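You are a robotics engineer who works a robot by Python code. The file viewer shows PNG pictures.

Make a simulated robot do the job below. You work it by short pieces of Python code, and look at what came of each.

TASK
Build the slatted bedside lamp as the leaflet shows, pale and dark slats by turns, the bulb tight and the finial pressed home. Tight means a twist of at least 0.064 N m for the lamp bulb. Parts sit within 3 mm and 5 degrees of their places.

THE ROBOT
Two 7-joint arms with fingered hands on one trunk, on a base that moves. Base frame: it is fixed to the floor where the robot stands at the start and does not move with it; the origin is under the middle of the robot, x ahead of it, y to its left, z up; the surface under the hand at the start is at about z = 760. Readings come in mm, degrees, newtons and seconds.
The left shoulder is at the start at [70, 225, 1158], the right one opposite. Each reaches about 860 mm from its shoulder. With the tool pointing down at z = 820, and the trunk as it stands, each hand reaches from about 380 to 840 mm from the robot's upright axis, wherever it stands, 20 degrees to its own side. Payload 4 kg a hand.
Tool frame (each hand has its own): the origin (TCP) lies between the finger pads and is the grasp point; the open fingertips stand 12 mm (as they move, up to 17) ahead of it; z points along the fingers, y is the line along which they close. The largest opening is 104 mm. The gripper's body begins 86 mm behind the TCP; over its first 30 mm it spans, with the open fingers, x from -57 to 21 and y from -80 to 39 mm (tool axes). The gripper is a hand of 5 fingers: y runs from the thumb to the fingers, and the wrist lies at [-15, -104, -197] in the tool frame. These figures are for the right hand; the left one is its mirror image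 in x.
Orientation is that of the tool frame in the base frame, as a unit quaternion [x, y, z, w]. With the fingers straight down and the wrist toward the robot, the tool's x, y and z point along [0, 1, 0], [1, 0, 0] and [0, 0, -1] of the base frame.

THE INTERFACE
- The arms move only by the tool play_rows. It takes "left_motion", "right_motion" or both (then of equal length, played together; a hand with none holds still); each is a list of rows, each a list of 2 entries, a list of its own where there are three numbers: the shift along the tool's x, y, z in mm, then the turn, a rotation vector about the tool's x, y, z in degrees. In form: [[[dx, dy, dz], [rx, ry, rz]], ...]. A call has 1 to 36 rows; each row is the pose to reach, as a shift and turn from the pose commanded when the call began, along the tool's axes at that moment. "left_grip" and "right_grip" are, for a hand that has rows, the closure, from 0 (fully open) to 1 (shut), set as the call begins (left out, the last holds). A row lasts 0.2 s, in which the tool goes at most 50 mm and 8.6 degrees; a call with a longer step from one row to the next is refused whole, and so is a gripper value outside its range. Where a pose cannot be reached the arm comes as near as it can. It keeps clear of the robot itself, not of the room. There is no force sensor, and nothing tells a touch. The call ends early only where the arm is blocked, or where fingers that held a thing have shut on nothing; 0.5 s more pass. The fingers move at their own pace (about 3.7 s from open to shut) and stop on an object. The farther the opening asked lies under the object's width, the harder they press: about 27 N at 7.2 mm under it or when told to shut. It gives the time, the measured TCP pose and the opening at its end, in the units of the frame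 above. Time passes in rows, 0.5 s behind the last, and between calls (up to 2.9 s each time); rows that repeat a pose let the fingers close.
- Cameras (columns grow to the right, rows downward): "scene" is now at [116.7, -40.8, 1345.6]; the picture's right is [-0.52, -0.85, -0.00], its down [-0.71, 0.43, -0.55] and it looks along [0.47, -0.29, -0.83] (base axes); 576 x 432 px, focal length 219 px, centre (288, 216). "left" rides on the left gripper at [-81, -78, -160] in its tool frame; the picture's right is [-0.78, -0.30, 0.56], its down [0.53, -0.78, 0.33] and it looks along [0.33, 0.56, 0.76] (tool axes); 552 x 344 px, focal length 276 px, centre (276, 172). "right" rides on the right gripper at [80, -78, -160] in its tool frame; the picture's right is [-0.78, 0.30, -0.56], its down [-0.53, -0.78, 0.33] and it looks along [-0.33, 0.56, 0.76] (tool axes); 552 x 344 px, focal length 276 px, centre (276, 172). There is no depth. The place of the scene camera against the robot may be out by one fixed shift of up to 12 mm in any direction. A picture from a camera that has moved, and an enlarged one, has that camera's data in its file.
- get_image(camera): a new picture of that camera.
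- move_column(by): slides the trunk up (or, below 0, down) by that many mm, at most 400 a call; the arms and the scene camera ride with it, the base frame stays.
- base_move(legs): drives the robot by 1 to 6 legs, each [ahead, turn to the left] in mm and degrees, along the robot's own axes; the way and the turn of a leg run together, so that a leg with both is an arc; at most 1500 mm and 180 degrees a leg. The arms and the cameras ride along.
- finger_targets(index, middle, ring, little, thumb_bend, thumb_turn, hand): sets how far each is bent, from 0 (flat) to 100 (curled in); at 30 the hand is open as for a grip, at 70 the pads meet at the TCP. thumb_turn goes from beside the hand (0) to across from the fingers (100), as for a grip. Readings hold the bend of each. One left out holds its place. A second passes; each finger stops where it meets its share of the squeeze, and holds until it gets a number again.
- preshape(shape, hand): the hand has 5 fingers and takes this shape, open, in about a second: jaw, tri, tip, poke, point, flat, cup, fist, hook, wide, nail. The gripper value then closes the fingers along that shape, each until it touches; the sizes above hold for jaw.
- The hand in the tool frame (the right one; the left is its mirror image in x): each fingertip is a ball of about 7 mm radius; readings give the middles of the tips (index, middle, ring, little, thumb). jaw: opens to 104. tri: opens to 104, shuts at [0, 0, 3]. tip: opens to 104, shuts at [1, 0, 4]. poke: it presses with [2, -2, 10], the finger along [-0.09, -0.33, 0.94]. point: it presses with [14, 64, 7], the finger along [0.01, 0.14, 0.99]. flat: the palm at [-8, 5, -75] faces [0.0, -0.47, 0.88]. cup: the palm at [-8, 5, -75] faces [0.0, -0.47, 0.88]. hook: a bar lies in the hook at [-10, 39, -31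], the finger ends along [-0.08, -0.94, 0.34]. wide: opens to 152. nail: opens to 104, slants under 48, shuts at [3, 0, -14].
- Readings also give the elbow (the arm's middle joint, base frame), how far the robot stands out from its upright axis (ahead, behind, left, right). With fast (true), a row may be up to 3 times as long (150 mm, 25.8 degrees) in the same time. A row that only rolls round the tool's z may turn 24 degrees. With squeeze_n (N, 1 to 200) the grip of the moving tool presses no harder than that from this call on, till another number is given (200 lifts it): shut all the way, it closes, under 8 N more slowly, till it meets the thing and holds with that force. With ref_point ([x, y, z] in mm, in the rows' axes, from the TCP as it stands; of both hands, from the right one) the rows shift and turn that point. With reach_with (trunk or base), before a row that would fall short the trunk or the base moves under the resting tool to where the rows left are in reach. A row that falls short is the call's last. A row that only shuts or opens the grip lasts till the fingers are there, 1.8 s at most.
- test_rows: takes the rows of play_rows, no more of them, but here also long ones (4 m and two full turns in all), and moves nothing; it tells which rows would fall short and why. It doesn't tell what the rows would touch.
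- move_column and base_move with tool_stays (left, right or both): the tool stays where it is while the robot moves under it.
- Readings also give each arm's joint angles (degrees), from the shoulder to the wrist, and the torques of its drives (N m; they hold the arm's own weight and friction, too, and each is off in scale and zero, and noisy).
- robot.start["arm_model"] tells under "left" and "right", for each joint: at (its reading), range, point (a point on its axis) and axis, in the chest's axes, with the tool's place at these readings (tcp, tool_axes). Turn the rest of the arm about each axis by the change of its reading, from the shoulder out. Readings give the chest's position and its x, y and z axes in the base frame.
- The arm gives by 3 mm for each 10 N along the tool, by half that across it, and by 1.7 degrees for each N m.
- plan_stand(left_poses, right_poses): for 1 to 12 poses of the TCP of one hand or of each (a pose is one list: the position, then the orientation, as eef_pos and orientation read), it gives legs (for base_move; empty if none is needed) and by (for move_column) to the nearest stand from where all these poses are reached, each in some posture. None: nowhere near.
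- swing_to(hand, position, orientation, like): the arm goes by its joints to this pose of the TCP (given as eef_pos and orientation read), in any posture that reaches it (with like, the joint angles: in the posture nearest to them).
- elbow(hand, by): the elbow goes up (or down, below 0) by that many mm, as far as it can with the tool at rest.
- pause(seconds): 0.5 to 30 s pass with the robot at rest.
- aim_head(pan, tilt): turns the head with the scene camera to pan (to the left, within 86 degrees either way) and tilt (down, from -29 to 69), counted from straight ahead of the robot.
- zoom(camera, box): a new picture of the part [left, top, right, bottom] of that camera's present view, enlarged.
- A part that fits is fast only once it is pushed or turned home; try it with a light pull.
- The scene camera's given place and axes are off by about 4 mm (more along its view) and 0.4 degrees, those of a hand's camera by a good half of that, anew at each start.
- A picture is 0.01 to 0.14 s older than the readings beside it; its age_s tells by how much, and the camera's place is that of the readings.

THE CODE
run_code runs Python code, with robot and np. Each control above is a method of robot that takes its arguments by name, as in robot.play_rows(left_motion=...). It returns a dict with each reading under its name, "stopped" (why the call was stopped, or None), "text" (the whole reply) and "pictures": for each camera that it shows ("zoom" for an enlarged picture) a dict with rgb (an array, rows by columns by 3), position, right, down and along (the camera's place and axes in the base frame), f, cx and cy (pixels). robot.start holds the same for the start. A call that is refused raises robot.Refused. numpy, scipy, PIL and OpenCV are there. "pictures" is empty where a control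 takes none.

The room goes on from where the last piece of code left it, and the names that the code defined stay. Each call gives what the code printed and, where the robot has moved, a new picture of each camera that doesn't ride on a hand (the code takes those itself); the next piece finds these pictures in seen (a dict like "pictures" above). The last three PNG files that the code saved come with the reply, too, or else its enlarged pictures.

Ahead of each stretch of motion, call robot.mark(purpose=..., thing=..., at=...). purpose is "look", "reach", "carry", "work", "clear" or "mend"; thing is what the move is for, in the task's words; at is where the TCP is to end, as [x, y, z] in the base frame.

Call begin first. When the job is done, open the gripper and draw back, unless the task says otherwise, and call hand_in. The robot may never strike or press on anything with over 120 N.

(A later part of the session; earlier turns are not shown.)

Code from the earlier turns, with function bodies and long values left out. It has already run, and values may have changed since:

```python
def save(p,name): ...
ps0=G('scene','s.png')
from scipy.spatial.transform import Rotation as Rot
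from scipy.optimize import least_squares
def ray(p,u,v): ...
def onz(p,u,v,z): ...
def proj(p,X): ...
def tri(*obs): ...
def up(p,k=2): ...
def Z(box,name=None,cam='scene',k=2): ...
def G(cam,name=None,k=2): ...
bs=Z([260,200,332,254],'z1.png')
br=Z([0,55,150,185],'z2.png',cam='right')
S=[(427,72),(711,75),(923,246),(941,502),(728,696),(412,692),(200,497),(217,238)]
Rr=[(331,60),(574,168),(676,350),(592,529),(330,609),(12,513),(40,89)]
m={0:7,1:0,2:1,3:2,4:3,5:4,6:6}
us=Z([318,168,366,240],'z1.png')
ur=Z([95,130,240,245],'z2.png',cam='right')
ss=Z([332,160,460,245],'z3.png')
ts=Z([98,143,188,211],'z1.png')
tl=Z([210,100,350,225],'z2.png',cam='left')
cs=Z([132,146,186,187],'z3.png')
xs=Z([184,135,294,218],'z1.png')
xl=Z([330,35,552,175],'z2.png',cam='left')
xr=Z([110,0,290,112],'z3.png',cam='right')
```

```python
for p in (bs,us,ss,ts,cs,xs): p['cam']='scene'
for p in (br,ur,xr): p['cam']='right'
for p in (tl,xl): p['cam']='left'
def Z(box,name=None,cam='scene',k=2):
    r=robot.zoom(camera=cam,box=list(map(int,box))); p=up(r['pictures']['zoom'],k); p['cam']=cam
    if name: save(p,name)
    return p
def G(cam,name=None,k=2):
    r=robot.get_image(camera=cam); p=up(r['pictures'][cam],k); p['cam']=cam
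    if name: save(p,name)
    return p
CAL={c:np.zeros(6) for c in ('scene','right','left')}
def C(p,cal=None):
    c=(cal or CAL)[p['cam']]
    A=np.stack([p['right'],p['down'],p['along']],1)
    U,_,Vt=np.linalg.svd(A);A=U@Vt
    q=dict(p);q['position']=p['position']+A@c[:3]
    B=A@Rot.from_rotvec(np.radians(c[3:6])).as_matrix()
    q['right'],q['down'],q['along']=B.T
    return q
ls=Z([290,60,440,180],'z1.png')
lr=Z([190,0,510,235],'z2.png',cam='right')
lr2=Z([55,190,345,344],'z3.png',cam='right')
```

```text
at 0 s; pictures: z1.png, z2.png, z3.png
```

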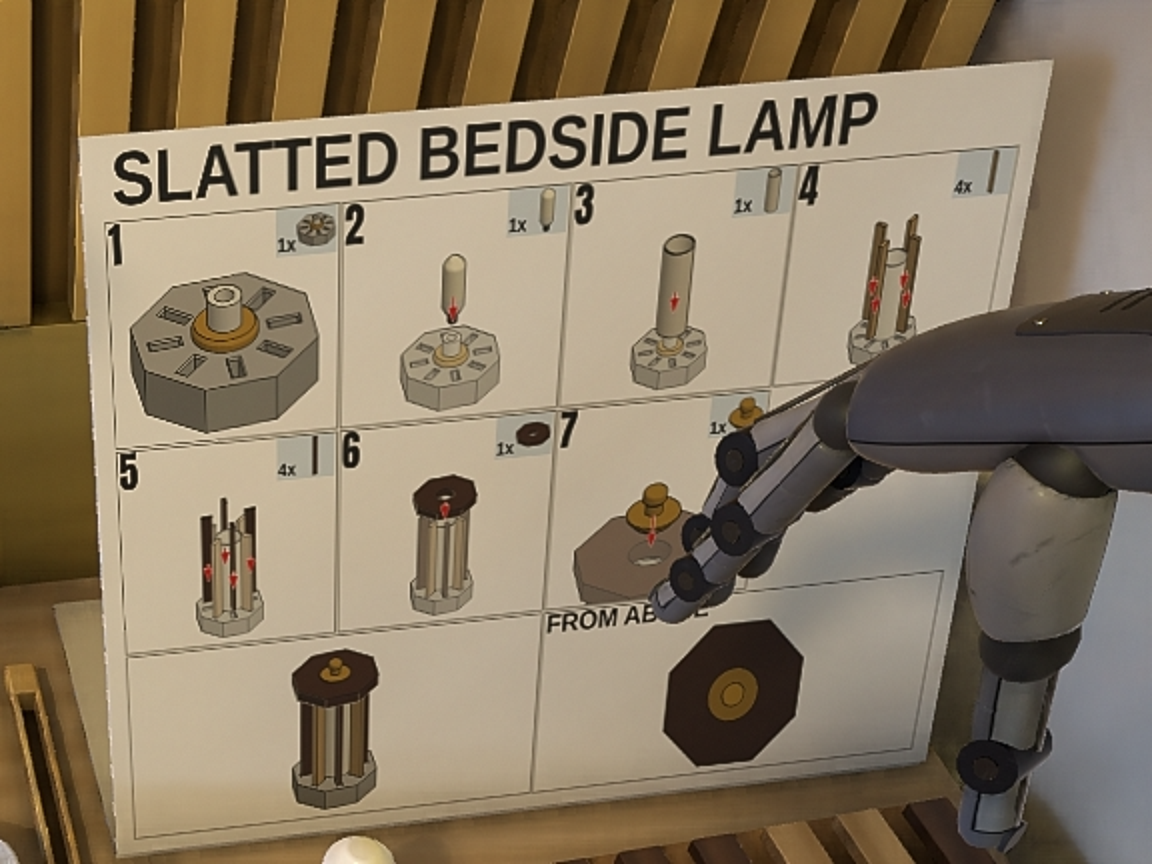

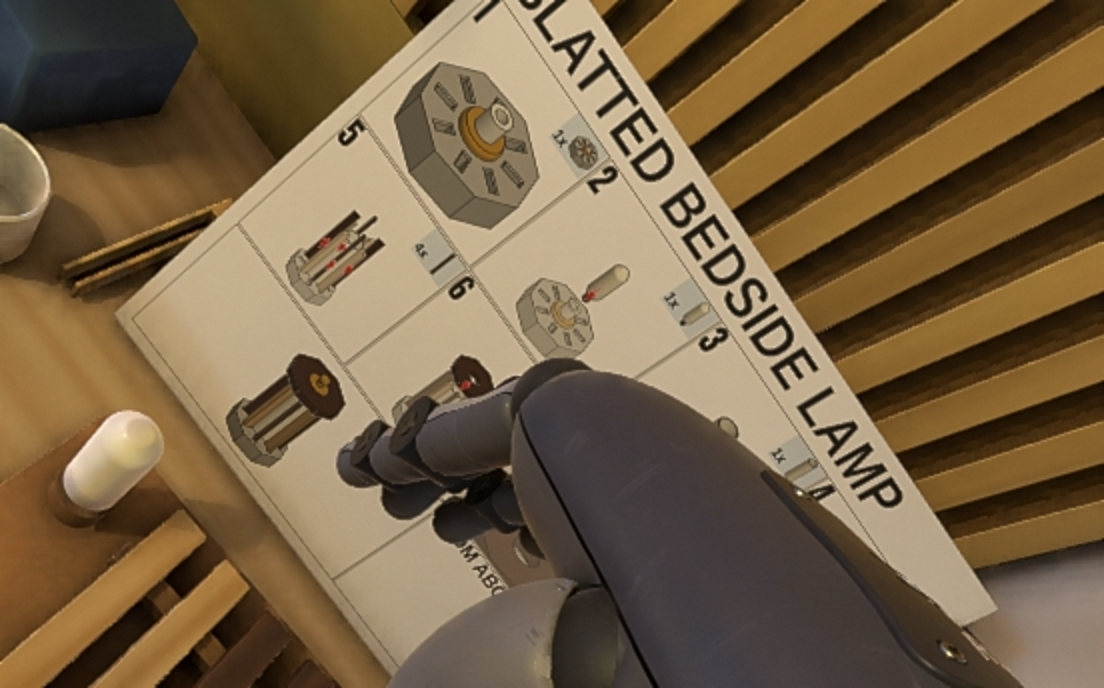

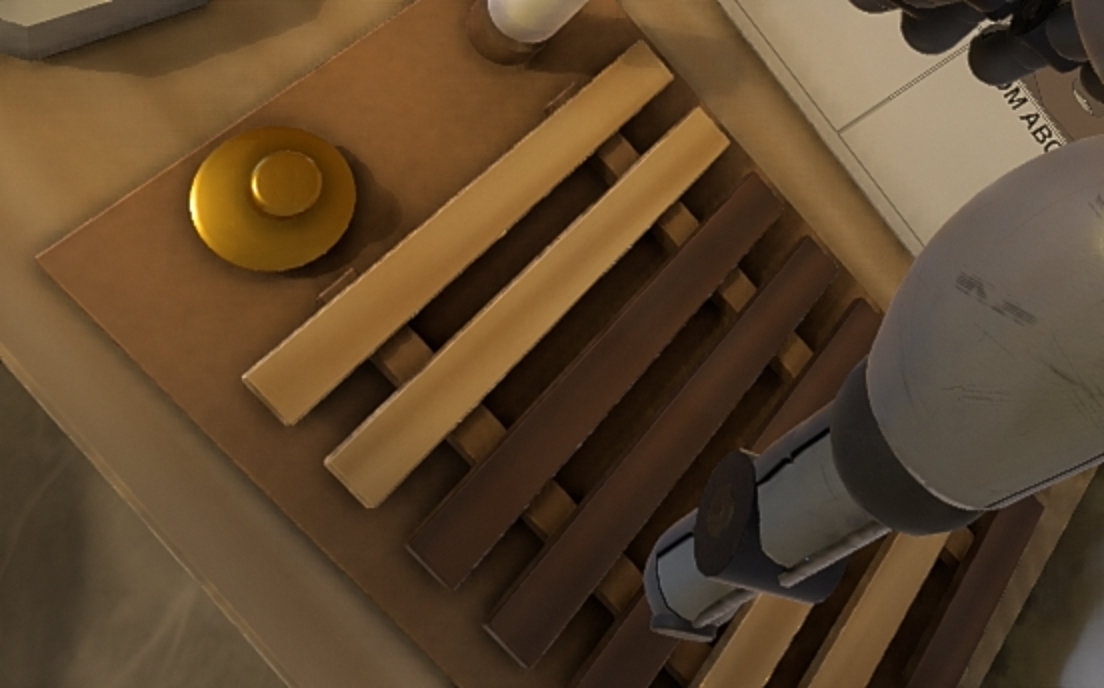

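```python
PTS={}  # name -> list of (pic,u,v,sigma)
def add(n,*o,s=2.0):
    PTS.setdefault(n,[]).extend([(p,u,v,s) for p,u,v in o])
names='ABCDEFGH'
for j,s_ in enumerate(S): add('b'+names[j],(bs,*s_))
for i,j in m.items(): add('b'+names[j],(br,*Rr[i]))
add('bDlow',(br,330,657),(bs,925,588),s=4); add('bElow',(br,43,572),(bs,718,779),s=3)
add('sock',(bs,573,284),(br,325,255))
add('lfTR',(ls,1053,60),(lr,997,609),s=1.5)
add('lfBL',(ls,117,856),(lr,115,314),(xr,556,656),(us,86,128))
add('lfBLi',(ls,135,838),(lr,131,318),(xr,592,667),(us,118,102))
add('lf12',(ls,339,428),(lr,471,271),s=1.5)
add('lf5b',(ls,336,633),(lr,344,364),s=1.5)
add('lfmid',(ls,532,791),(lr,333,580),(lr2,840,132),s=1.5)
add('lf1t',(ls,341,203),(lr,612,161),s=1.5)
add('trayNL',(ss,63,806),(lr2,36,257))
add('trayFL',(us,286,235),(ur,730,68),s=3)
add('s1fl',(us,546,188),(ur,886,261),s=3);add('s1fr',(us,618,176),(ur,937,321),s=3)
add('s2fl',(us,675,166),(ur,977,366),s=3);add('s2fr',(us,745,154),(ur,1027,424),s=3)
add('s1nl',(us,808,767),(lr2,244,376),s=3);add('s1nr',(us,889,752),(lr2,292,425),s=3)
add('s2nl',(us,953,739),(lr2,326,459),s=3);add('s2nr',(us,1033,723),(lr2,373,508),s=3)
add('tabFL',(cs,177,222),(tl,472,136),s=3)
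add('c1',(cs,181,347),(tl,487,216),s=3);add('c2',(cs,767,142),(tl,686,72),s=4);add('c3',(cs,960,266),(tl,771,125),s=3);add('c4',(cs,923,486),(tl,776,255),s=3)
add('c5',(cs,310,716),(tl,560,403),s=6)
add('c5low',(cs,360,784),(tl,579,414),s=3);add('c4low',(cs,964,556),(tl,793,272),s=3)
add('boxFR',(xs,829,72),(xl,1004,62),(xr,731,82),s=4)
add('boxFL',(xs,113,99),(xl,102,294),s=4)
add('boxNL',(xs,43,349),(xl,91,596),s=4)
add('boxNLlow',(xs,119,493),(xl,160,666),s=4)
add('boxNRlow',(xs,843,462),(xl,1050,576),s=4)
add('hL',(xs,280,122),(xl,296,327),s=3);add('hR',(xs,589,111),(xl,686,238),s=3)
GRP={'base':['b'+n for n in names],'table':['bDlow','bElow','tabFL','c5low','c4low','boxNLlow','boxNRlow'],'tray':['trayNL','trayFL'],
     'slat':['s1fl','s1fr','s2fl','s2fr','s1nl','s1nr','s2nl','s2nr'],'cap':['c1','c2','c3','c4','c5'],'box':['boxFR','boxFL','boxNL']}
def BA(verbose=True,extra=None):
    global CAL,X3
    ns=list(PTS);X0=[]
    for n in ns:
        o=PTS[n]
        if len({tuple(np.round(x[0]['position'])) for x in o})>1: X0.append(tri(*[(C(p),u,v) for p,u,v,s in o])[0])
        else: X0.append(onz(C(o[0][0]),o[0][1],o[0][2],795))
    cams=['scene','right','left']
    x0=np.concatenate([CAL[c] for c in cams]+X0)
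    def res(x,det=False):
        cal={c:x[6*i:6*i+6] for i,c in enumerate(cams)};X=dict(zip(ns,x[18:].reshape(-1,3)))
        r=[];cache={};d={}
        for n in ns:
            for p,u,v,s in PTS[n]:
                if id(p) not in cache: cache[id(p)]=C(p,cal)
                e=(proj(cache[id(p)],X[n])-[u,v]);r+=list(e/s);d.setdefault(n,[]).append(np.round(e,1).tolist())
        for g,l in GRP.items():
            z=np.array([X[n][2] for n in l if n in X]);r+=list((z-z.mean())/(1.0 if g in('table','box') else 0.3))
        r+=list(cal['scene'][:3]/7)+list(cal['scene'][3:]/0.35)
        for c in ('right','left'): r+=list(cal[c][:3]/2)+list(cal[c][3:]/0.22)
        if extra: r+=list(extra(cal,X))
        if det: return d
        return np.array(r)
    sol=least_squares(res,x0,loss='soft_l1',f_scale=1.5)
    x=sol.x;CAL={c:x[6*i:6*i+6] for i,c in enumerate(cams)};X3=dict(zip(ns,x[18:].reshape(-1,3)))
    cov=np.linalg.pinv(sol.jac.T@sol.jac);sd=np.sqrt(np.diag(cov))
    print('cost',sol.cost);
    for i,c in enumerate(cams): print(c,CAL[c],sd[6*i:6*i+6])
    d=res(x,True)
    if verbose:
        for i,n in enumerate(ns): print(n,X3[n],sd[18+3*i:21+3*i],d[n])
    return d
_=BA()
```

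```text
cost 8.04577996467806
scene [-2.72  1.6   6.68 -0.32 -0.17  0.36] [2.58 2.9  3.02 0.19 0.18 0.15]
right [ 0.9   0.11 -0.06 -0.06 -0.    0.09] [1.81 1.92 1.69 0.17 0.16 0.17]
left [-0.34  0.64  0.02 -0.1  -0.04 -0.07] [1.9  1.81 1.75 0.2  0.19 0.19]
bA [ 467.5  -244.44  788.98] [2.2  1.87 3.97] [[-0.6, 0.6], [0.7, 0.5]]
bB [ 437.76 -290.99  788.96] [2.06 1.94 3.97] [[-0.4, 0.7], [0.8, 0.1]]
bC [ 383.73 -302.84  788.9 ] [1.87 1.97 3.97] [[0.6, 0.4], [0.1, -1.0]]
bD [ 337.46 -273.24  788.92] [1.8  1.89 3.96] [[-0.2, -0.1], [-0.0, 0.3]]
bE [ 325.49 -219.17  788.93] [1.79 1.86 3.96] [[0.4, 0.7], [0.4, -0.8]]
bF [ 355.15 -172.98  788.92] [1.84 1.92 3.97] [[0.0, -0.0]]
bG [ 408.71 -160.89  788.83] [1.95 1.95 3.97] [[0.2, -1.8], [-1.4, 0.5]]
bH [ 455.42 -190.85  788.9 ] [2.14 1.88 3.97] [[0.2, -0.1], [-0.2, -0.2]]
bDlow [ 336.73 -273.21  756.47] [1.91 2.   4.29] [[1.9, 0.9], [-1.4, 1.7]]
bElow [ 325.33 -219.35  755.69] [1.85 1.92 4.24] [[-0.8, -0.2], [0.5, -0.9]]
sock [ 396.33 -231.8   817.38] [1.9  1.82 3.77] [[-0.1, -0.1], [-0.1, 0.2]]
lfTR [ 527.63 -804.3  1022.98] [ 6.73 11.06  4.39] [[0.2, -0.1], [-0.2, -0.1]]
lfBL [ 555.93 -358.71  759.43] [2.89 2.31 4.5 ] [[-0.4, -1.0], [-0.1, -0.8], [0.3, 0.0], [0.4, 1.0]]
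lfBLi [ 554.3  -368.35  767.03] [2.89 2.35 4.42] [[0.5, 0.7], [0.9, 0.2], [-0.2, -0.4], [-0.2, -0.1]]
lf12 [ 599.71 -498.86  917.37] [3.8  3.35 3.45] [[0.0, 0.2], [0.2, -0.1]]
lf5b [ 555.8  -477.88  843.79] [3.45 3.28 4.2 ] [[-0.2, -0.7], [-0.6, 0.6]]
lfmid [ 476.74 -556.14  766.33] [2.98 4.06 5.22] [[-0.1, -0.2], [0.8, -0.2], [-0.7, 0.4]]
lf1t [ 639.67 -515.39  993.76] [4.13 3.42 2.8 ] [[0.0, -0.1], [-0.1, 0.0]]
trayNL [ 284.37 -311.81  757.69] [1.92 2.05 4.4 ] [[0.1, -0.3], [-0.2, -0.0]]
trayFL [ 492.22 -385.63  757.72] [2.57 2.47 4.41] [[-0.4, 0.7], [0.6, 0.1]]
s1fl [ 454.95 -446.35  777.57] [2.34 2.81 4.27] [[-0.5, 0.4], [0.5, 0.2]]
s1fr [ 447.64 -466.58  777.57] [2.32 2.96 4.27] [[-0.0, 0.5], [0.4, -0.2]]
s2fl [ 442.16 -482.57  777.58] [2.32 3.09 4.27] [[-0.8, 0.4], [0.6, 0.6]]
s2fr [ 435.09 -502.66  777.57] [2.3  3.25 4.27] [[-0.1, 0.3], [0.3, -0.0]]
s1nl [ 275.1  -382.56  777.56] [1.97 2.38 4.27] [[0.1, -0.0], [-0.1, -0.1]]
s1nr [ 267.91 -402.55  777.54] [2.01 2.51 4.27] [[1.0, -0.8], [-1.2, -0.8]]
s2nl [ 262.52 -417.84  777.57] [2.03 2.61 4.27] [[-0.9, -0.2], [0.3, 1.3]]
s2nr [ 255.34 -438.06  777.55] [2.07 2.75 4.27] [[0.6, -0.3], [-0.6, -0.6]]
tabFL [987.36 108.25 756.09] [6.75 3.83 4.34] [[-0.5, 0.1], [1.5, -0.4]]
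c1 [927.41 109.76 773.46] [6.38 3.79 4.53] [[0.4, 0.6], [-1.6, -1.1]]
c2 [926.24   7.65 773.46] [6.34 3.12 4.53] [[1.6, 0.7], [-5.6, -0.6]]
c3 [875.63 -12.81 773.44] [5.78 2.9  4.53] [[0.3, -0.8], [-0.4, 1.5]]
c4 [824.53   8.31 773.44] [5.27 2.97 4.52] [[-0.1, -0.4], [0.2, 0.6]]
c5 [825.11 109.63 773.45] [5.48 3.76 4.53] [[0.3, 0.5], [-0.9, -0.9]]
c5low [826.72 110.49 755.97] [5.14 3.68 4.31] [[-0.4, -0.4], [1.1, 0.6]]
c4low [825.64   8.59 755.91] [5.05 2.99 4.31] [[-0.7, -0.6], [1.8, 0.7]]
boxFR [ 730.15 -305.68  823.31] [3.94 2.32 3.89] [[-0.8, 0.8], [0.1, -0.7], [-0.2, 0.5]]
boxFL [849.44 -89.19 823.2 ] [5.4  2.58 4.05] [[-0.4, -0.4], [0.4, 0.2]]
boxNL [743.65 -31.11 823.19] [4.33 2.71 4.03] [[-0.8, -0.4], [0.9, 0.2]]
boxNLlow [742.42 -31.22 756.15] [4.34 2.8  4.32] [[1.1, 1.0], [-1.2, -0.7]]
boxNRlow [ 624.44 -247.51  756.15] [3.24 2.24 4.3 ] [[-0.1, 1.3], [-0.0, -0.8]]
hL [ 767.17 -128.66  853.15] [4.94 2.28 4.53] [[0.2, -0.1], [-0.2, 0.1]]
hR [ 719.95 -215.94  852.5 ] [4.15 2.33 4.21] [[0.2, -0.2], [-0.1, 0.1]]
at 0 s; pictures: none, as the robot has not moved
```

```python
s0=up(ps0,2);s0['cam']='scene';s0c=C(s0)
for n,(u,v),z in [('tab NL',(199,570),756),('tab NR',(903,440),756),('tab back mid',(560,284),756),('tab FR',(832,330),756),('wall floor',(738,505),0),('wall floor2',(755,555),0),('leg L',(408,638),0),('leg R',(738,582),0),('bed corner',(362,700),0),('robot base',(590,645),250)]:
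    print(n,onz(s0c,u,v,z))
def circfit(obs,z0,fixz=None,r0=20):
    # obs: list of (pic,[(u,v)..]) on one horizontal circle
    def res(x):
        z=x[3] if fixz is None else fixz
        return np.array([np.linalg.norm(onz(C(p),u,v,z)[:2]-x[:2])-x[2] for p,l in obs for u,v in l])
    c=np.mean([onz(C(obs[0][0]),u,v,z0) for u,v in obs[0][1]],0)
    s=least_squares(res,[c[0],c[1],r0,z0]); return s.x,np.abs(s.fun).max()
print('tube top',circfit([(ts,[(82,285),(275,159),(360,210),(170,340),(300,299),(150,193),(105,326)]),(tl,[(237,470),(290,529),(381,425),(345,503),(255,514)])],920))
print('tube top inner',circfit([(ts,[(95,283),(272,167),(348,213),(170,331),(290,293)])],920,fixz=920))
print('tube bottom',circfit([(ts,[(560,765),(714,655),(660,732),(510,748)]),(tl,[(565,637),(637,555),(612,613)])],756,fixz=756))
print('cap hole',circfit([(cs,[(425,440),(590,334),(667,392),(500,497),(490,360),(610,466)])],773.5,fixz=773.5))
print('collar bottom',circfit([(bs,[(435,365),(570,485),(705,365),(470,447),(668,450)])],789,fixz=789))
print('socket out',circfit([(bs,[(498,284),(648,284),(573,221),(573,347)])],817,fixz=817.4))
print('socket in',circfit([(bs,[(532,284),(614,284),(573,249),(573,319)])],817,fixz=817.4))
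print('bulb top',tri((C(us),497,127),(C(ur),802,107)))
print('bulb holder',circfit([(us,[(381,345),(440,394),(497,360),(400,381)]),(ur,[(613,235),(680,301),(630,278),(720,288)])],758,fixz=758))
print('finial top',tri((C(us),597,615),(C(ur),330,485)))
print('finial flange',circfit([(us,[(482,660),(683,670),(585,748),(520,592),(510,715)]),(ur,[(178,520),(438,505),(320,398),(300,624),(225,428),(400,587)])],775))
print('finial knob',circfit([(ur,[(272,490),(385,485),(330,436),(325,539)])],795,fixz=795))
for k,(a,b) in enumerate([((264,696),(325,685)),((371,676),(433,664)),((480,655),(540,643)),((585,633),(645,622)),((688,613),(748,601)),((793,592),(851,581)),((895,572),(952,561)),((996,552),(1052,541))]):
    print(k,onz(C(ss),*a,777.6),onz(C(ss),*b,777.6))
```

```text
tab NL [524.54 302.85 756.  ]
tab NR [ 164.97 -664.07  756.  ]
tab back mid [ 773.18 -398.58  756.  ]
tab FR [ 389.48 -763.17  756.  ]
wall floor [ 346.51 -794.94    0.  ]
wall floor2 [ 195.25 -723.88    0.  ]
leg L [532.08 268.79   0.  ]
leg R [ 162.12 -622.88    0.  ]
bed corner [452.64 422.51   0.  ]
robot base [ 225.65 -134.03  250.  ]
tube top (array([769.45, 133.72,  28.71, 910.75]), np.float64(0.7657019545590025))
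tube top inner (array([755.25, 129.84,  25.15, 920.  ]), np.float64(0.14751351847484173))
tube bottom (array([771.17, 135.08,  28.09, 756.  ]), np.float64(0.8034078023977038))
cap hole (array([876.37,  59.12,  19.88, 773.5 ]), np.float64(0.22151364862739342))
collar bottom (array([ 396.29, -231.88,   24.85,  789.  ]), np.float64(0.10062495117780301))
socket out (array([ 396.41, -231.87,   13.28,  817.  ]), np.float64(0.0038558828947987678))
socket in (array([ 396.32, -231.81,    7.32,  817.  ]), np.float64(0.05712184112976093))
bulb top (array([ 435.57, -397.54,  848.87]), [0.6, 0.6])
bulb holder (array([ 436.11, -397.77,   16.34,  758.  ]), np.float64(0.3773559220574896))
finial top (array([ 331.45, -360.33,  789.17]), [0.3, 0.3])
finial flange (array([ 330.73, -360.31,   25.23,  767.93]), np.float64(0.23841218522594687))
finial knob (array([ 329.2 , -360.51,   10.64,  795.  ]), np.float64(0.19633966246834333))
0 [ 275.33 -382.71  777.6 ] [ 267.99 -402.35  777.6 ]
1 [ 262.61 -417.43  777.6 ] [ 255.28 -437.85  777.6 ]
2 [ 249.66 -453.4   777.6 ] [ 242.59 -473.52  777.6 ]
3 [ 237.52 -488.99  777.6 ] [ 230.08 -509.08  777.6 ]
4 [ 225.02 -523.9   777.6 ] [ 217.76 -544.54  777.6 ]
5 [ 212.28 -560.13  777.6 ] [ 205.01 -580.14  777.6 ]
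6 [ 199.63 -595.64  777.6 ] [ 192.45 -615.61  777.6 ]
7 [ 187.01 -631.31  777.6 ] [ 179.92 -651.24  777.6 ]
at 0 s; pictures: none, as the robot has not moved
```

```python
w1=Z([340,200,470,298],'z1.png')
w2=Z([380,0,576,147],'z2.png')
w3=Z([280,150,552,344],'z3.png',cam='right')
```

```text
at 0 s; pictures: z1.png, z2.png, z3.png
```

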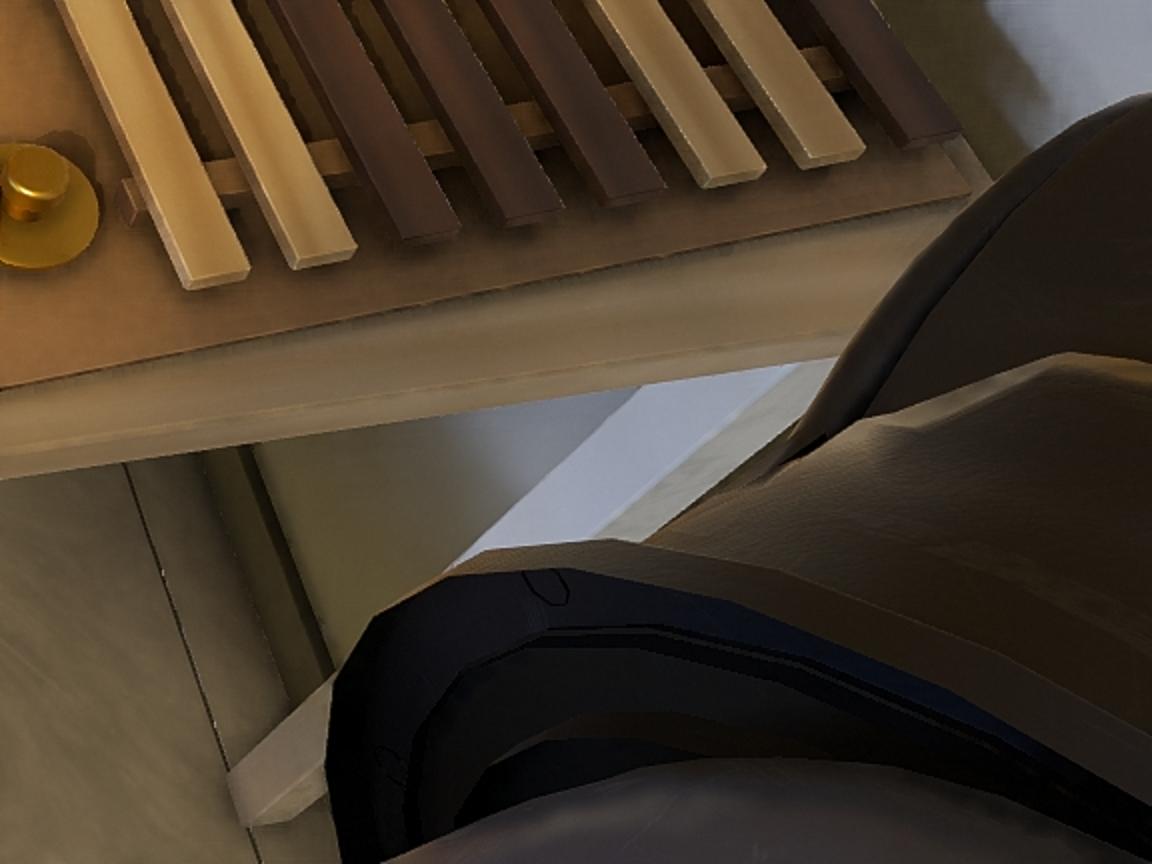

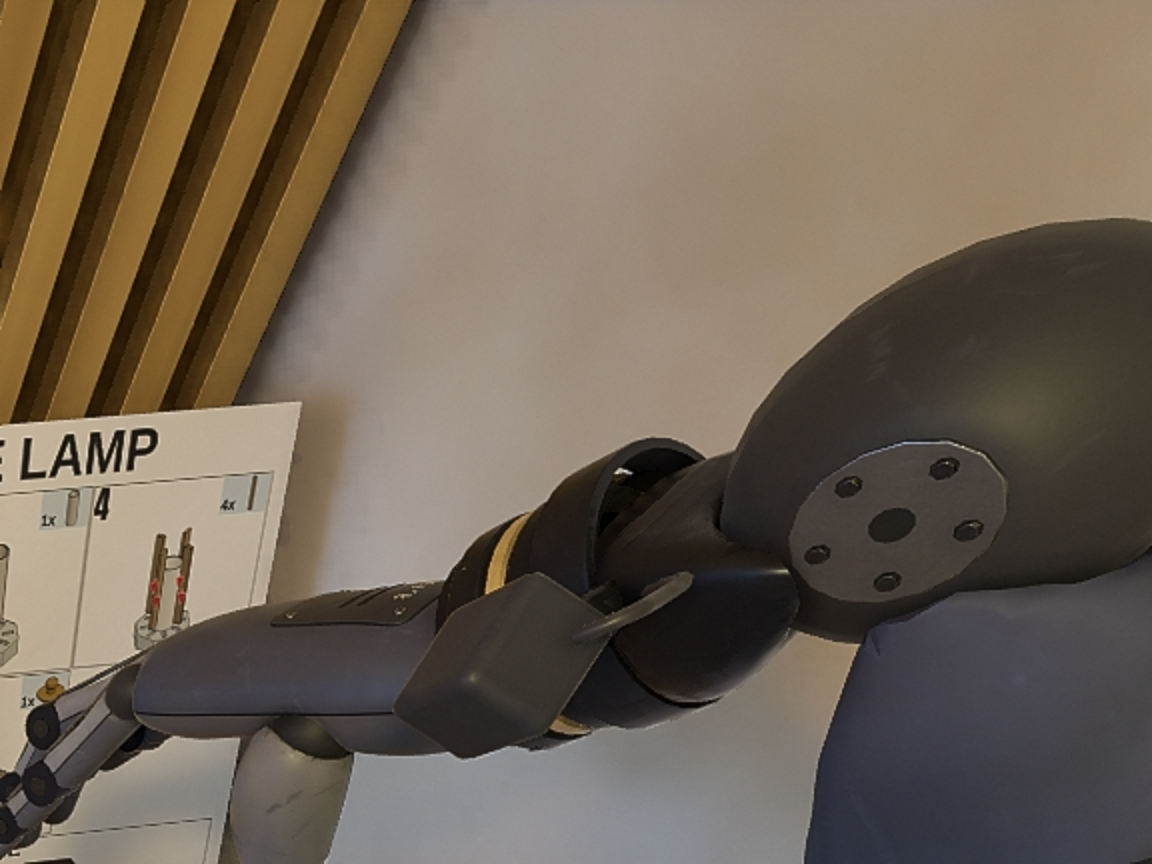

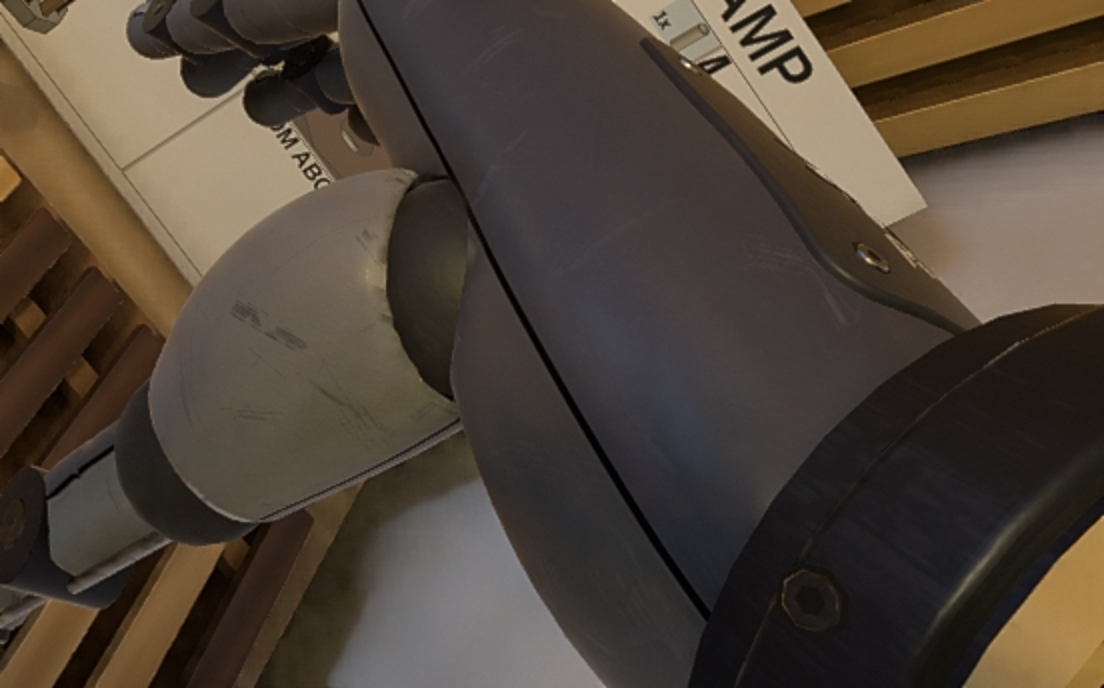

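```python
a=onz(C(w1),0,450,756);b=onz(C(w1),845,330,756);c=onz(s0c,199,570,756)
print(a,b,c,np.degrees(np.arctan2(*(b-a)[1::-1])),np.degrees(np.arctan2(*(b-c)[1::-1])))
a1=onz(C(w1),203,452,0);b1=onz(C(w1),289,703,0);print(a1,b1,np.degrees(np.arctan2(*(a1-b1)[1::-1])))
a2=onz(C(w1),123,464,0);b2=onz(C(w1),260,862,0);print(a2,b2,np.degrees(np.arctan2(*(a2-b2)[1::-1])))
TA=np.radians(-23.0)
def T(p): return np.array([p[0]*np.cos(TA)+p[1]*np.sin(TA),-p[0]*np.sin(TA)+p[1]*np.cos(TA)]+list(p[2:]))
for n,p in dict(a=a,b=b,c=c,skirt=a1,skirt2=b1,FL=X3['tabFL'],FR=[389.5,-763],lamp=X3['sock'],s0=[271.6,-392.5],s7=[183.4,-641.3],lfBL=X3['lfBL'],lfTR=X3['lfTR'],tube=[770,134],cap=[876,59],bulb=[436,-398],fin=[331,-360],bed=[452,422],elbow=robot.start['right_elbow']).items(): print(n,T(p))
# wall corner: intersection of two vertical planes
def hdir(p,u,v):
    o,d=ray(C(p),u,v);return o[:2],d[:2]/np.linalg.norm(d[:2])
o1,d1=hdir(w2,320,200);o2,d2=hdir(w3,1000,135)
t=np.linalg.solve(np.stack([d1,-d2],1),o2-o1);print('corner',T(o1+t[0]*d1))
```

```text
[ 266.32 -300.1   756.  ] [ 150.75 -570.48  756.  ] [524.54 302.85 756.  ] -113.14368651459131 -113.17106404241257
[ 374.75 -765.76    0.  ] [ 201.15 -687.75    0.  ] -24.198062924731115
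[ 398.78 -708.49    0.  ] [ 132.57 -596.72    0.  ] -22.77523397518191
a [ 362.41 -172.19  756.  ]
b [ 361.67 -466.22  756.  ]
c [364.51 483.73 756.  ]
skirt [ 644.17 -558.46    0.  ]
skirt2 [ 453.89 -554.49    0.  ]
FL [866.57 485.43 756.09]
FR [ 656.66 -550.16]
lamp [455.39 -58.52 817.38]
s0 [ 403.37 -255.18]
s7 [ 419.4  -518.66]
lfBL [ 651.89 -112.97  759.43]
lfTR [ 799.95 -534.2  1022.98]
tube [656.43 424.21]
cap [783.31 396.59]
bulb [ 556.85 -196.  ]
fin [ 445.35 -202.05]
bed [251.18 565.06]
elbow [ 178.7  -466.02  993.5 ]
corner [ 901.33 -569.12]
at 0 s; pictures: none, as the robot has not moved
```

```python
AM=robot.start['arm_model']
def rv(a,th):
    a=np.asarray(a,float);a=a/np.linalg.norm(a);K=np.array([[0,-a[2],a[1]],[a[2],0,-a[0]],[-a[1],a[0],0]])
    return np.eye(3)+np.sin(th)*K+(1-np.cos(th))*K@K
def fk(h,q,full=False):
    m_=AM[h];R=np.eye(3);t=np.zeros(3);P=[];A=[]
    for i in range(7):
        p=np.array(m_['point'][i]);a=np.array(m_['axis'][i])
        P.append(R@p+t);A.append(R@a)
        Ri=rv(a,np.radians(q[i]-m_['at'][i]));t=R@(p-Ri@p)+t;R=R@Ri
    pos=R@np.array(m_['tcp'])+t;Rt=R@np.array(m_['tool_axes']).T
    return (pos,Rt,np.array(P),np.array(A)) if full else (pos,Rt)
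def jac(h,q):
    pos,Rt,P,A=fk(h,q,True)
    return np.vstack([np.cross(A,pos-P).T,A.T]),pos,Rt,P
def ik(h,pos,Rm,q0,it=60,center=0.0):
    q=np.array(q0,float);rg=np.array(AM[h]['range']);mid=rg.mean(1);hw=(rg[:,1]-rg[:,0])/2
    W=np.diag([1/200]*3+[1]*3)
    for k in range(it):
        J,p,Rt,P=jac(h,q);e=W@np.concatenate([pos-p,Rot.from_matrix(Rm@Rt.T).as_rotvec()]);J=W@J
        n=np.linalg.norm(e)
        if n<1e-3 and (center==0 or k>it-5): break
        Ji=J.T@np.linalg.inv(J@J.T+1e-4*np.eye(6))
        dq=Ji@(e*min(1,0.4/max(n,1e-9)))
        if center and k<it-8:
            u=(q-mid)/hw;g=-np.sign(u)*np.abs(u)**7/hw; g=g/max(np.linalg.norm(g),1e-9)
            dq+=center*(np.eye(7)-Ji@J)@g
        q=np.clip(q+np.degrees(dq),rg[:,0],rg[:,1])
    J,p,Rt,P=jac(h,q);err=np.linalg.norm(W@np.concatenate([pos-p,Rot.from_matrix(Rm@Rt.T).as_rotvec()]))
    return q,err,np.min(np.minimum(q-rg[:,0],rg[:,1]-q)),P
RT=rv([0,0,1],TA)
def Ti(p): return RT@np.asarray(p,float)
def ori(psi,tilt=0,lean=0):
    # psi: base azimuth of tool y; tilt about tool y (+ = x goes up); lean about tool x
    a=np.radians(psi);y=np.array([np.cos(a),np.sin(a),0]);z=np.array([0,0,-1.]);x=np.cross(y,z)
    return np.stack([x,y,z],1)@rv([1,0,0],np.radians(lean))@rv([0,1,0],np.radians(tilt))
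print(ori(-110,40))
def tochest(st,pos,Rm):
    c=Ti([st[0],st[1],1158+st[3]]);Rc=rv([0,0,1],TA+np.radians(st[2]))
    return Rc.T@(pos-c),Rc.T@Rm,c,Rc
def ev(h,st,pos,Rm,q0=None,show=None):
    p,R_,c,Rc=tochest(st,np.asarray(pos,float),Rm)
    best=None
    seeds=[q0] if q0 is not None else [AM['right']['at'] if h=='right' else [-30,53,-69,137,-79,-98,-12],[30,30,0,80,0,40,0],[30,30,0,80,0,-40,0],[30,30,0,80,90,-40,0],[30,30,0,80,-90,-40,0]]
    out=[]
    for s in seeds:
        q,err,mg,P=ik(h,p,R_,s,center=0.15)
        if err<5e-3: out.append((mg,q,T(Rc@P[3]+c),T(Rc@P[5]+c)))
    out.sort(key=lambda o:-o[0])
    if show is not None:
        for sg in (-1,1):
            o=[o for o in out if o[1][5]*sg>0]
            print(show,sg,*( (round(o[0][0]),np.round(o[0][1]),'el',np.round(o[0][2]),'wr',np.round(o[0][3])) if o else ['none']))
    return out
LC=np.array([396.4,-231.9,789.])
st=(40,90,-25,60)
al=42
for k in (0,7): ev('right',st,Ti([412+k*2.3,-255-k*37.7,775]),ori(-109.6,al),show=f'pick{k}')
for ps in (-122.5,-77.5,-32.5,12.5,57.5,102.5): ev('right',st,LC+[0,0,175],ori(ps,al-90),show=f'ins{ps}')
```

```text
[[ 0.72 -0.34  0.6 ]
 [-0.26 -0.94 -0.22]
 [ 0.64  0.   -0.77]]
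pick0 -1 33 [-10.  10. -26. 110. -37. -63. 113.] el [ -47. -174.  894.] wr [ 263. -159.  912.]
pick0 1 none
pick7 -1 45 [  6.  22.   0.  86.  -0. -43.  84.] el [   5. -278.  916.] wr [ 279. -423.  912.]
pick7 1 none
ins-122.5 -1 none
ins-122.5 1 none
ins-77.5 -1 none
ins-77.5 1 none
ins-32.5 -1 1 [  20.  -22.  -57.   98.  -57. -110.   -2.] el [169. -67. 939.] wr [ 375.   93. 1107.]
ins-32.5 1 none
ins12.5 -1 19 [ 20.   1. -59. 125. -21. -92. -23.] el [ 126. -185.  912.] wr [ 291.   -8. 1107.]
ins12.5 1 none
ins57.5 -1 16 [ 29.  24. -50. 128.  37. -65. -53.] el [ 103. -322.  956.] wr [ 304. -139. 1107.]
ins57.5 1 none
ins102.5 -1 39 [  47.   30.  -55.  105.   99.  -67. -111.] el [ 146. -376. 1028.] wr [ 405. -223. 1107.]
ins102.5 1 39 [ 60.  36. -72. 105. -70.  55.  65.] el [ 156. -407. 1084.] wr [ 405. -223. 1107.]
at 0 s; pictures: none, as the robot has not moved
```

```python
for st in [(40,90,-25,200),(0,0,0,200),(0,0,23,200),(60,150,-10,150)]:
    print('RIGHT',st)
    for k in (0,7): ev('right',st,Ti([412+k*2.3,-255-k*37.7,775]),ori(-109.6,al),show=f'pick{k}')
    for ps in (-77.5,-32.5,12.5,57.5,102.5,147.5):
        o=ev('right',st,LC+[0,0,175],ori(ps,al-90));o=[x for x in o if x[1][5]<0]
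        print(ps,*([round(o[0][0]),np.round(o[0][1]),np.round(o[0][2])] if o else ['none']))
for st in [(0,0,-45,0),(0,-100,-45,0),(0,-150,-30,0),(0,-50,-60,0)]:
    print('LEFT',st)
    for k in (0,7): ev('left',st,Ti([412+k*2.3,-255-k*37.7,775]),ori(-109.6,65),show=f'pick{k}')
    for ps in (-167.5,-122.5,-77.5,-32.5,12.5):
        o=ev('left',st,LC+[0,0,175],ori(ps,-25));o=[x for x in o if x[1][5]<0]
        print(ps,*([round(o[0][0]),np.round(o[0][1]),np.round(o[0][2])] if o else ['none']))
```

```text
RIGHT (40, 90, -25, 200)
pick0 -1 26 [ -8.   3. -21.  81. -55. -41. 132.] el [ -24. -142. 1029.] wr [ 263. -159.  912.]
pick0 1 none
pick7 -1 37 [ 13.  14.   2.  52. -14. -15.  88.] el [  58. -255. 1051.] wr [ 279. -423.  912.]
pick7 1 none
-77.5 none
-32.5 9 [  16.  -14.  -62.   84.  -51. -100.   19.] [ 136.  -98. 1057.]
12.5 33 [ 14.  10. -65. 110. -29. -70.  -6.] [  70. -216. 1042.]
57.5 31 [ 19.  27. -57. 113.  31. -41. -62.] [  47. -311. 1076.]
102.5 41 [  33.   25.  -54.   91.   93.  -65. -131.] [ 114. -332. 1109.]
147.5 2 [  55.    9.  -71.   54.  110.  -99. -170.] [ 243. -288. 1176.]
RIGHT (0, 0, 0, 200)
pick0 -1 24 [-18.   1. -13.  87. -62. -53. 146.] el [ -13. -227. 1038.] wr [ 263. -159.  912.]
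pick0 1 none
pick7 -1 32 [-10.   9.  26.  75. -25. -22. 101.] el [  31. -282. 1035.] wr [ 279. -423.  912.]
pick7 1 none
-77.5 none
-32.5 8 [  14.  -15.  -44.   83.  -60. -105.   22.] [ 161. -126. 1056.]
12.5 29 [  4.   6. -50. 110. -42. -78.  -2.] [ 107. -246. 1030.]
57.5 24 [  1.  26. -39. 120.   8. -46. -47.] [  89. -358. 1056.]
102.5 38 [  20.   41.  -45.  106.   86.  -48. -116.] [ 173. -429. 1119.]
147.5 16 [  42.   30.  -55.   76.  107.  -88. -156.] [ 275. -374. 1145.]
RIGHT (0, 0, 23, 200)
pick0 -1 19 [-32.  -3.   7.  95. -62. -51. 153.] el [   3. -228. 1067.] wr [ 263. -159.  912.]
pick0 1 30 [-32.   7.  -3.  95. 124.  61. -20.] el [  24. -278. 1070.] wr [ 263. -159.  912.]
pick7 -1 26 [-24.   3.  51.  78. -10. -16.  94.] el [  56. -259. 1052.] wr [ 279. -423.  912.]
pick7 1 none
-77.5 none
-32.5 12 [   1.  -11.  -20.  102.  -70. -103.   16.] [ 147. -105. 1036.]
12.5 20 [-15.  10. -28. 124. -49. -77.  -1.] [ 110. -251. 1038.]
57.5 12 [-28.  32. -13. 132.  -2. -40. -35.] [ 110. -382. 1100.]
102.5 25 [ -24.   45.   -0.  119.   86.  -46. -120.] [ 171. -425. 1138.]
147.5 18 [   6.   50.  -18.   96.  107.  -85. -154.] [ 286. -391. 1143.]
RIGHT (60, 150, -10, 150)
pick0 -1 30 [-24.   7.   2. 101. -40. -39. 118.] el [ -29. -104. 1000.] wr [ 263. -159.  912.]
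pick0 1 none
pick7 -1 47 [ -4.  24.  24.  67.  16. -22.  66.] el [  63. -222. 1009.] wr [ 279. -423.  912.]
pick7 1 none
-77.5 none
-32.5 15 [  1.  -8. -38. 112. -63. -96.   0.] [119. -31. 983.]
12.5 11 [  5.  29. -50. 133. -25. -79.  -5.] [ 102. -237. 1015.]
57.5 12 [-11.  35. -16. 132.  42. -50. -75.] [  26. -258. 1035.]
102.5 34 [  11.   46.  -25.  110.   98.  -69. -128.] [ 112. -324. 1083.]
147.5 10 [  47.   42.  -60.   83.  117.  -97. -162.] [ 248. -321. 1141.]
LEFT (0, 0, -45, 0)
pick0 -1 33 [  0.  14. -49. 111. -53. -66.  -6.] el [265. 146. 834.] wr [ 234. -161.  872.]
pick0 1 none
pick7 -1 9 [ 51. -14. -81.  44. -24. -66.  23.] el [ 314. -134.  961.] wr [ 250. -425.  872.]
pick7 1 none
-167.5 21 [ 78.  68. -79. 103. 129. -94. -55.] [ 518.  224. 1133.]
-122.5 27 [  9.  77.  -5. 117. 117. -75. -20.] [ 458.  315. 1088.]
-77.5 6 [-25.  61.  36. 138.  83. -71.  29.] [ 381.  352. 1013.]
-32.5 none
12.5 none
LEFT (0, -100, -45, 0)
pick0 -1 20 [-18.  23. -40. 124. -58. -59.  -4.] el [234. 149. 859.] wr [ 234. -161.  872.]
pick0 1 none
pick7 -1 26 [ 35.   3. -70.  78. -36. -75.  11.] el [ 346. -130.  892.] wr [ 250. -425.  872.]
pick7 1 none
-167.5 25 [-28. 104.  15. 110. 139. -87. -74.] [ 475.  195. 1224.]
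-122.5 24 [-32.  66.  44. 119. 117. -91. -27.] [ 388.  264. 1046.]
-77.5 8 [-35.  43.  60. 136.  94. -87.  10.] [290. 267. 967.]
-32.5 none
12.5 none
LEFT (0, -150, -30, 0)
pick0 -1 21 [-14.  24. -45. 123. -52. -51. -11.] el [180. 145. 856.] wr [ 234. -161.  872.]
pick0 1 none
pick7 -1 19 [ 37.  -4. -79.  77. -34. -70.  10.] el [ 324. -124.  897.] wr [ 250. -425.  872.]
pick7 1 none
-167.5 14 [  87.   67.  -91.  102.  130. -101.  -68.] [ 447.  195. 1151.]
-122.5 32 [ 27.  81. -25. 111. 125. -83. -37.] [ 374.  269. 1112.]
-77.5 15 [-24.  60.  39. 129.  98. -77.   7.] [ 277.  288. 1012.]
-32.5 none
12.5 none
LEFT (0, -50, -60, 0)
pick0 -1 19 [-23.  21. -31. 125. -61. -65.  -0.] el [272. 147. 864.] wr [ 234. -161.  872.]
pick0 1 none
pick7 -1 31 [ 29.   8. -52.  81. -42. -74.   7.] el [ 341. -128.  875.] wr [ 250. -425.  872.]
pick7 1 none
-167.5 8 [ -42.   71.   49.  115.  124. -107.  -54.] [ 479.  205. 1082.]
-122.5 17 [-43.  49.  65. 123. 114. -98. -23.] [ 391.  247. 1005.]
-77.5 4 [-42.  29.  77. 140.  94. -92.  10.] [292. 248. 946.]
-32.5 none
12.5 none
at 0 s; pictures: none, as the robot has not moved
```

```python
import time
t0=time.time()
def dirv(a): return np.array([np.cos(np.radians(a)),np.sin(np.radians(a)),0])
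RP=[('p0',Ti([412,-255,775]),ori(-109.6,al),[-10,10,-26,110,-37,-63,113]),('p7',Ti([428,-519,775]),ori(-109.6,al),[6,22,0,86,0,-43,84]),
    ('i-32',LC+dirv(-32.5)*45+[0,0,195],ori(-32.5,al-90),[16,-14,-62,84,-51,-100,19]),('i147',LC-dirv(-32.5)*45+[0,0,195],ori(-32.5,al-90),[16,-14,-62,84,-51,-100,19]),
    ('i-167',LC-dirv(12.5)*45+[0,0,195],ori(12.5,al-90),[14,10,-65,110,-29,-70,-6]),('i57',LC+dirv(57.5)*45+[0,0,195],ori(57.5,al-90),[19,27,-57,113,31,-41,-62]),('i-122',LC-dirv(57.5)*45+[0,0,195],ori(57.5,al-90),[19,27,-57,113,31,-41,-62]),
    ('i102',LC+dirv(102.5)*45+[0,0,195],ori(102.5,al-90),[33,25,-54,91,93,-65,-131]),('j147',LC+dirv(147.5)*45+[0,0,195],ori(147.5,al-90),[42,30,-55,76,107,-88,-156]),('j-32',LC-dirv(147.5)*45+[0,0,195],ori(147.5,al-90),[42,30,-55,76,107,-88,-156])]
LP=[('tube',[770,134,895],ori(0),[50,20,-40,60,40,-40,0]),('cap',np.array([876,59,766])+43*dirv(22.1),ori(22.1),[50,20,-40,40,40,-40,0]),('cap2',np.array([876,59,766])+43*dirv(-67.9),ori(-67.9),[50,20,-40,40,40,-40,0]),('tubeup',LC+[0,0,250],ori(-50),[50,20,-60,90,45,-100,0])]
print([n for n,*_ in RP+LP])
for st in [(40,90,-25,50),(100,150,-10,50),(100,150,-20,100),(120,120,-25,100),(120,200,-15,100),(130,150,-25,150),(130,60,-20,100),(130,60,-30,150),(140,220,-15,150)]:
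    o=[]
    for h,L in (('right',RP),('left',LP)):
        for n,p,R_,q in L:
            r=ev(h,st,p,R_,q0=q);o.append(round(r[0][0]) if r else None)
    print(st,o)
print(time.time()-t0)
```

```text
['p0', 'p7', 'i-32', 'i147', 'i-167', 'i57', 'i-122', 'i102', 'j147', 'j-32', 'tube', 'cap', 'cap2', 'tubeup']
(40, 90, -25, 50) [32, 45, 1, None, 9, 16, 13, 30, 19, 10, 33, 50, 25, 15]
(100, 150, -10, 50) [19, 43, 8, 6, None, None, None, 9, 21, 15, 27, 42, 45, 20]
(100, 150, -20, 100) [33, 49, 10, 9, None, 4, 5, 20, 20, 13, 25, 46, 48, 25]
(120, 120, -25, 100) [32, 47, 6, 7, None, 4, 4, 18, 23, 16, 20, 48, 57, 14]
(120, 200, -15, 100) [32, 49, 14, 8, None, None, 4, 17, 17, 10, 23, 41, 53, 15]
(130, 150, -25, 150) [33, 49, 12, 14, 1, 8, 10, 23, 16, 9, 23, 50, 51, 21]
(130, 60, -20, 100) [28, 42, 2, 3, None, 2, None, 11, 29, 23, 25, 53, 48, 5]
(130, 60, -30, 150) [31, 42, 3, 6, 10, 13, 9, 23, 25, 15, 29, 59, 41, 0]
(140, 220, -15, 150) [32, 54, 20, 9, None, 4, 10, 21, 9, 4, 25, 44, 49, 11]
2.5647952556610107
at 0 s; pictures: none, as the robot has not moved
```

```python
print([n for n,*_ in RP+LP])
for st in [(30,85,-22,120),(30,85,-12,120),(30,85,-12,180),(40,70,-15,150),(60,60,-10,150),(10,85,-22,150),(60,25,0,150)]:
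    o=[]
    for h,L in (('right',RP),('left',LP)):
        for n,p,R_,q in L:
            r=ev(h,st,p,R_,q0=q);o.append(round(r[0][0]) if r else None)
    print(st,o)
    o=[]
    for rng in (range(0,-181,-20),range(20,201,20)):
        q=[10,20,-20,110,0,-70,0]
        for ps in rng:
            r=ev('right',st,LC+[0,0,85],ori(ps),q0=q)
            if not r: break
            q=r[0][1];o.append((ps,round(r[0][0]),round(r[0][2][1])))
    print('   ',sorted(o))
```

```text
['p0', 'p7', 'i-32', 'i147', 'i-167', 'i57', 'i-122', 'i102', 'j147', 'j-32', 'tube', 'cap', 'cap2', 'tubeup']
(30, 85, -22, 120) [31, 42, 5, 4, 14, 21, 18, 34, 20, 7, 43, 7, None, 19]
    [(-120, 7, -207), (-100, 14, -230), (-80, 16, -260), (-60, 20, -297), (-40, 29, -322), (-20, 35, -337), (0, 37, -347), (20, 41, -352), (40, 48, -352), (60, 45, -343), (80, 40, -326), (100, 34, -300), (120, 27, -267), (140, 20, -233), (160, 15, -205), (180, 12, -190), (200, 0, -185)]
(30, 85, -12, 120) [31, 42, 8, 6, 8, 14, 10, 26, 24, 14, 49, None, None, 27]
    [(-100, 11, -237), (-80, 15, -265), (-60, 17, -306), (-40, 25, -333), (-20, 28, -352), (0, 29, -354), (20, 33, -372), (40, 40, -373), (60, 47, -366), (80, 47, -351), (100, 38, -329), (120, 31, -301), (140, 25, -270), (160, 20, -242), (180, 17, -221), (200, 8, -208)]
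(30, 85, -12, 180) [27, 40, 11, 10, 15, 21, 18, 32, 17, 7, 56, None, None, 29]
    [(-120, 1, -65), (-100, 9, -86), (-80, 17, -119), (-60, 26, -162), (-40, 34, -239), (-20, 36, -318), (0, 37, -339), (20, 41, -348), (40, 47, -351), (60, 55, -344), (80, 48, -330), (100, 40, -308), (120, 32, -279), (140, 26, -247), (160, 21, -220), (180, 16, -201), (200, 4, -192)]
(40, 70, -15, 150) [29, 40, 7, 6, 13, 18, 14, 29, 22, 11, 49, None, None, 22]
    [(-100, 5, -86), (-80, 13, -117), (-60, 21, -160), (-40, 26, -283), (-20, 33, -338), (0, 34, -354), (20, 37, -365), (40, 44, -367), (60, 52, -361), (80, 48, -347), (100, 39, -325), (120, 32, -295), (140, 25, -263), (160, 20, -234), (180, 17, -214), (200, 7, -203)]
(60, 60, -10, 150) [29, 39, 7, 6, 9, 12, 7, 21, 26, 17, 49, None, None, 21]
    [(-100, 5, -80), (-80, 13, -112), (-60, 21, -152), (-40, 29, -204), (-20, 26, -308), (0, 27, -341), (20, 30, -377), (40, 36, -388), (60, 43, -384), (80, 50, -372), (100, 42, -352), (120, 35, -325), (140, 29, -295), (160, 24, -265), (180, 20, -240), (200, 15, -223)]
(10, 85, -22, 150) [29, 40, 7, 5, 21, 28, 24, 41, 15, None, 51, None, None, 22]
    [(-140, 3, -173), (-120, 11, -194), (-100, 13, -221), (-80, 13, -252), (-60, 20, -271), (-40, 33, -296), (-20, 43, -316), (0, 45, -327), (20, 46, -333), (40, 45, -333), (60, 41, -322), (80, 36, -302), (100, 29, -271), (120, 21, -231), (140, 13, -190), (160, 8, -160), (180, 3, -151)]
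(60, 25, 0, 150) [27, 33, 7, 5, 8, 8, 2, 14, 31, 23, 59, None, None, 23]
    [(-100, 3, -95), (-80, 12, -128), (-60, 20, -168), (-40, 25, -217), (-20, 22, -282), (0, 22, -335), (20, 24, -380), (40, 29, -416), (60, 35, -415), (80, 43, -402), (100, 47, -382), (120, 39, -355), (140, 32, -324), (160, 27, -292), (180, 23, -262), (200, 21, -239)]
at 0 s; pictures: none, as the robot has not moved
```

```python
print([n for n,*_ in RP+LP])
for st in [(60,25,-10,200),(60,25,-20,200),(83,35,-15,230),(83,35,-22,200),(100,42,-22,230),(83,35,-5,250),(60,25,0,250)]:
    o=[]
    for h,L in (('right',RP),('left',LP)):
        for n,p,R_,q in L:
            r=ev(h,st if n[:3]!='cap' else st[:3]+(30,),p,R_,q0=q);o.append(round(r[0][0]) if r else None)
    print(st,o)
    o=[]
    for rng in (range(0,-181,-20),range(20,201,20)):
        q=[10,20,-20,110,0,-70,0]
        for ps in rng:
            r=ev('right',st,LC+[0,0,85],ori(ps),q0=q)
            if not r: break
            q=r[0][1];o.append((ps,round(r[0][0]),round(r[0][2][1])))
    print('   ',sorted(o))
r=robot.test_rows(right_motion=[[[0,0,10],[0,0,0]]]);print(r)
```

```text
['p0', 'p7', 'i-32', 'i147', 'i-167', 'i57', 'i-122', 'i102', 'j147', 'j-32', 'tube', 'cap', 'cap2', 'tubeup']
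(60, 25, -10, 200) [25, 34, 7, 6, 19, 21, 15, 27, 23, 14, 58, 36, None, 19]
    [(-100, 7, -124), (-80, 15, -155), (-60, 22, -195), (-40, 31, -246), (-20, 36, -313), (0, 36, -359), (20, 39, -376), (40, 44, -383), (60, 51, -381), (80, 49, -368), (100, 44, -347), (120, 37, -318), (140, 30, -285), (160, 24, -253), (180, 20, -229), (200, 12, -215)]
(60, 25, -20, 200) [26, 34, 4, 4, 24, 27, 21, 35, 20, 8, 53, 50, 16, 11]
    [(-100, 6, -141), (-80, 13, -167), (-60, 21, -207), (-40, 30, -263), (-20, 38, -319), (0, 42, -346), (20, 44, -359), (40, 43, -364), (60, 41, -360), (80, 36, -346), (100, 30, -320), (120, 23, -286), (140, 16, -248), (160, 10, -215), (180, 6, -196), (200, 2, -190)]
(83, 35, -15, 230) [24, 33, 8, 8, 23, 24, 19, 31, 19, 10, 55, 54, 31, 17]
    [(-120, 3, -111), (-100, 10, -129), (-80, 17, -158), (-60, 24, -199), (-40, 33, -250), (-20, 40, -306), (0, 40, -340), (20, 43, -355), (40, 48, -363), (60, 48, -362), (80, 44, -352), (100, 39, -331), (120, 33, -303), (140, 26, -270), (160, 21, -240), (180, 16, -218), (200, 9, -206)]
(83, 35, -22, 200) [26, 35, 4, 5, 21, 24, 18, 32, 20, 10, 47, 55, 40, 9]
    [(-100, 7, -124), (-80, 14, -152), (-60, 21, -192), (-40, 30, -246), (-20, 39, -308), (0, 40, -340), (20, 43, -354), (40, 45, -362), (60, 42, -361), (80, 38, -349), (100, 32, -326), (120, 25, -295), (140, 18, -261), (160, 13, -231), (180, 9, -211), (200, 6, -202)]
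(100, 42, -22, 230) [25, 34, 7, 8, 23, 25, 21, 33, 17, 7, 48, 53, 49, 11]
    [(-120, 3, -109), (-100, 10, -124), (-80, 16, -153), (-60, 24, -193), (-40, 32, -245), (-20, 40, -297), (0, 42, -326), (20, 45, -341), (40, 45, -350), (60, 43, -351), (80, 39, -341), (100, 33, -320), (120, 26, -291), (140, 20, -258), (160, 14, -229), (180, 11, -209), (200, 6, -200)]
(83, 35, -5, 250) [15, 32, 11, 10, 22, 22, 18, 28, 18, 11, 64, 41, None, 26]
    [(-120, 5, -105), (-100, 13, -128), (-80, 19, -161), (-60, 27, -204), (-40, 36, -255), (-20, 38, -312), (0, 38, -353), (20, 40, -368), (40, 45, -373), (60, 51, -372), (80, 54, -363), (100, 48, -344), (120, 41, -318), (140, 34, -287), (160, 29, -257), (180, 25, -233), (200, 15, -215)]
(60, 25, 0, 250) [14, 30, 12, 10, 23, 23, 18, 29, 18, 11, 65, None, None, 31]
    [(-120, 5, -109), (-100, 12, -133), (-80, 19, -167), (-60, 27, -210), (-40, 36, -260), (-20, 39, -318), (0, 39, -361), (20, 41, -377), (40, 45, -380), (60, 51, -377), (80, 56, -365), (100, 49, -345), (120, 41, -318), (140, 34, -286), (160, 29, -256), (180, 25, -230), (200, 15, -213)]
{'stopped': None, 'text': 'every row is in reach\nright fingertips at the last pose, as now bent (base frame): [[366.0, -433.0, 999.0], [367.0, -450.0, 998.0], [367.0, -467.0, 1002.0], [365.0, -482.0, 1021.0], [249.0, -439.0, 1000.0]]', 'every row is in reach': '', 'right fingertips at the last pose, as now bent (base frame)': [[366.0, -433.0, 999.0], [367.0, -450.0, 998.0], [367.0, -467.0, 1002.0], [365.0, -482.0, 1021.0], [249.0, -439.0, 1000.0]], 'pictures': {}}
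at 0 s; pictures: scene
```

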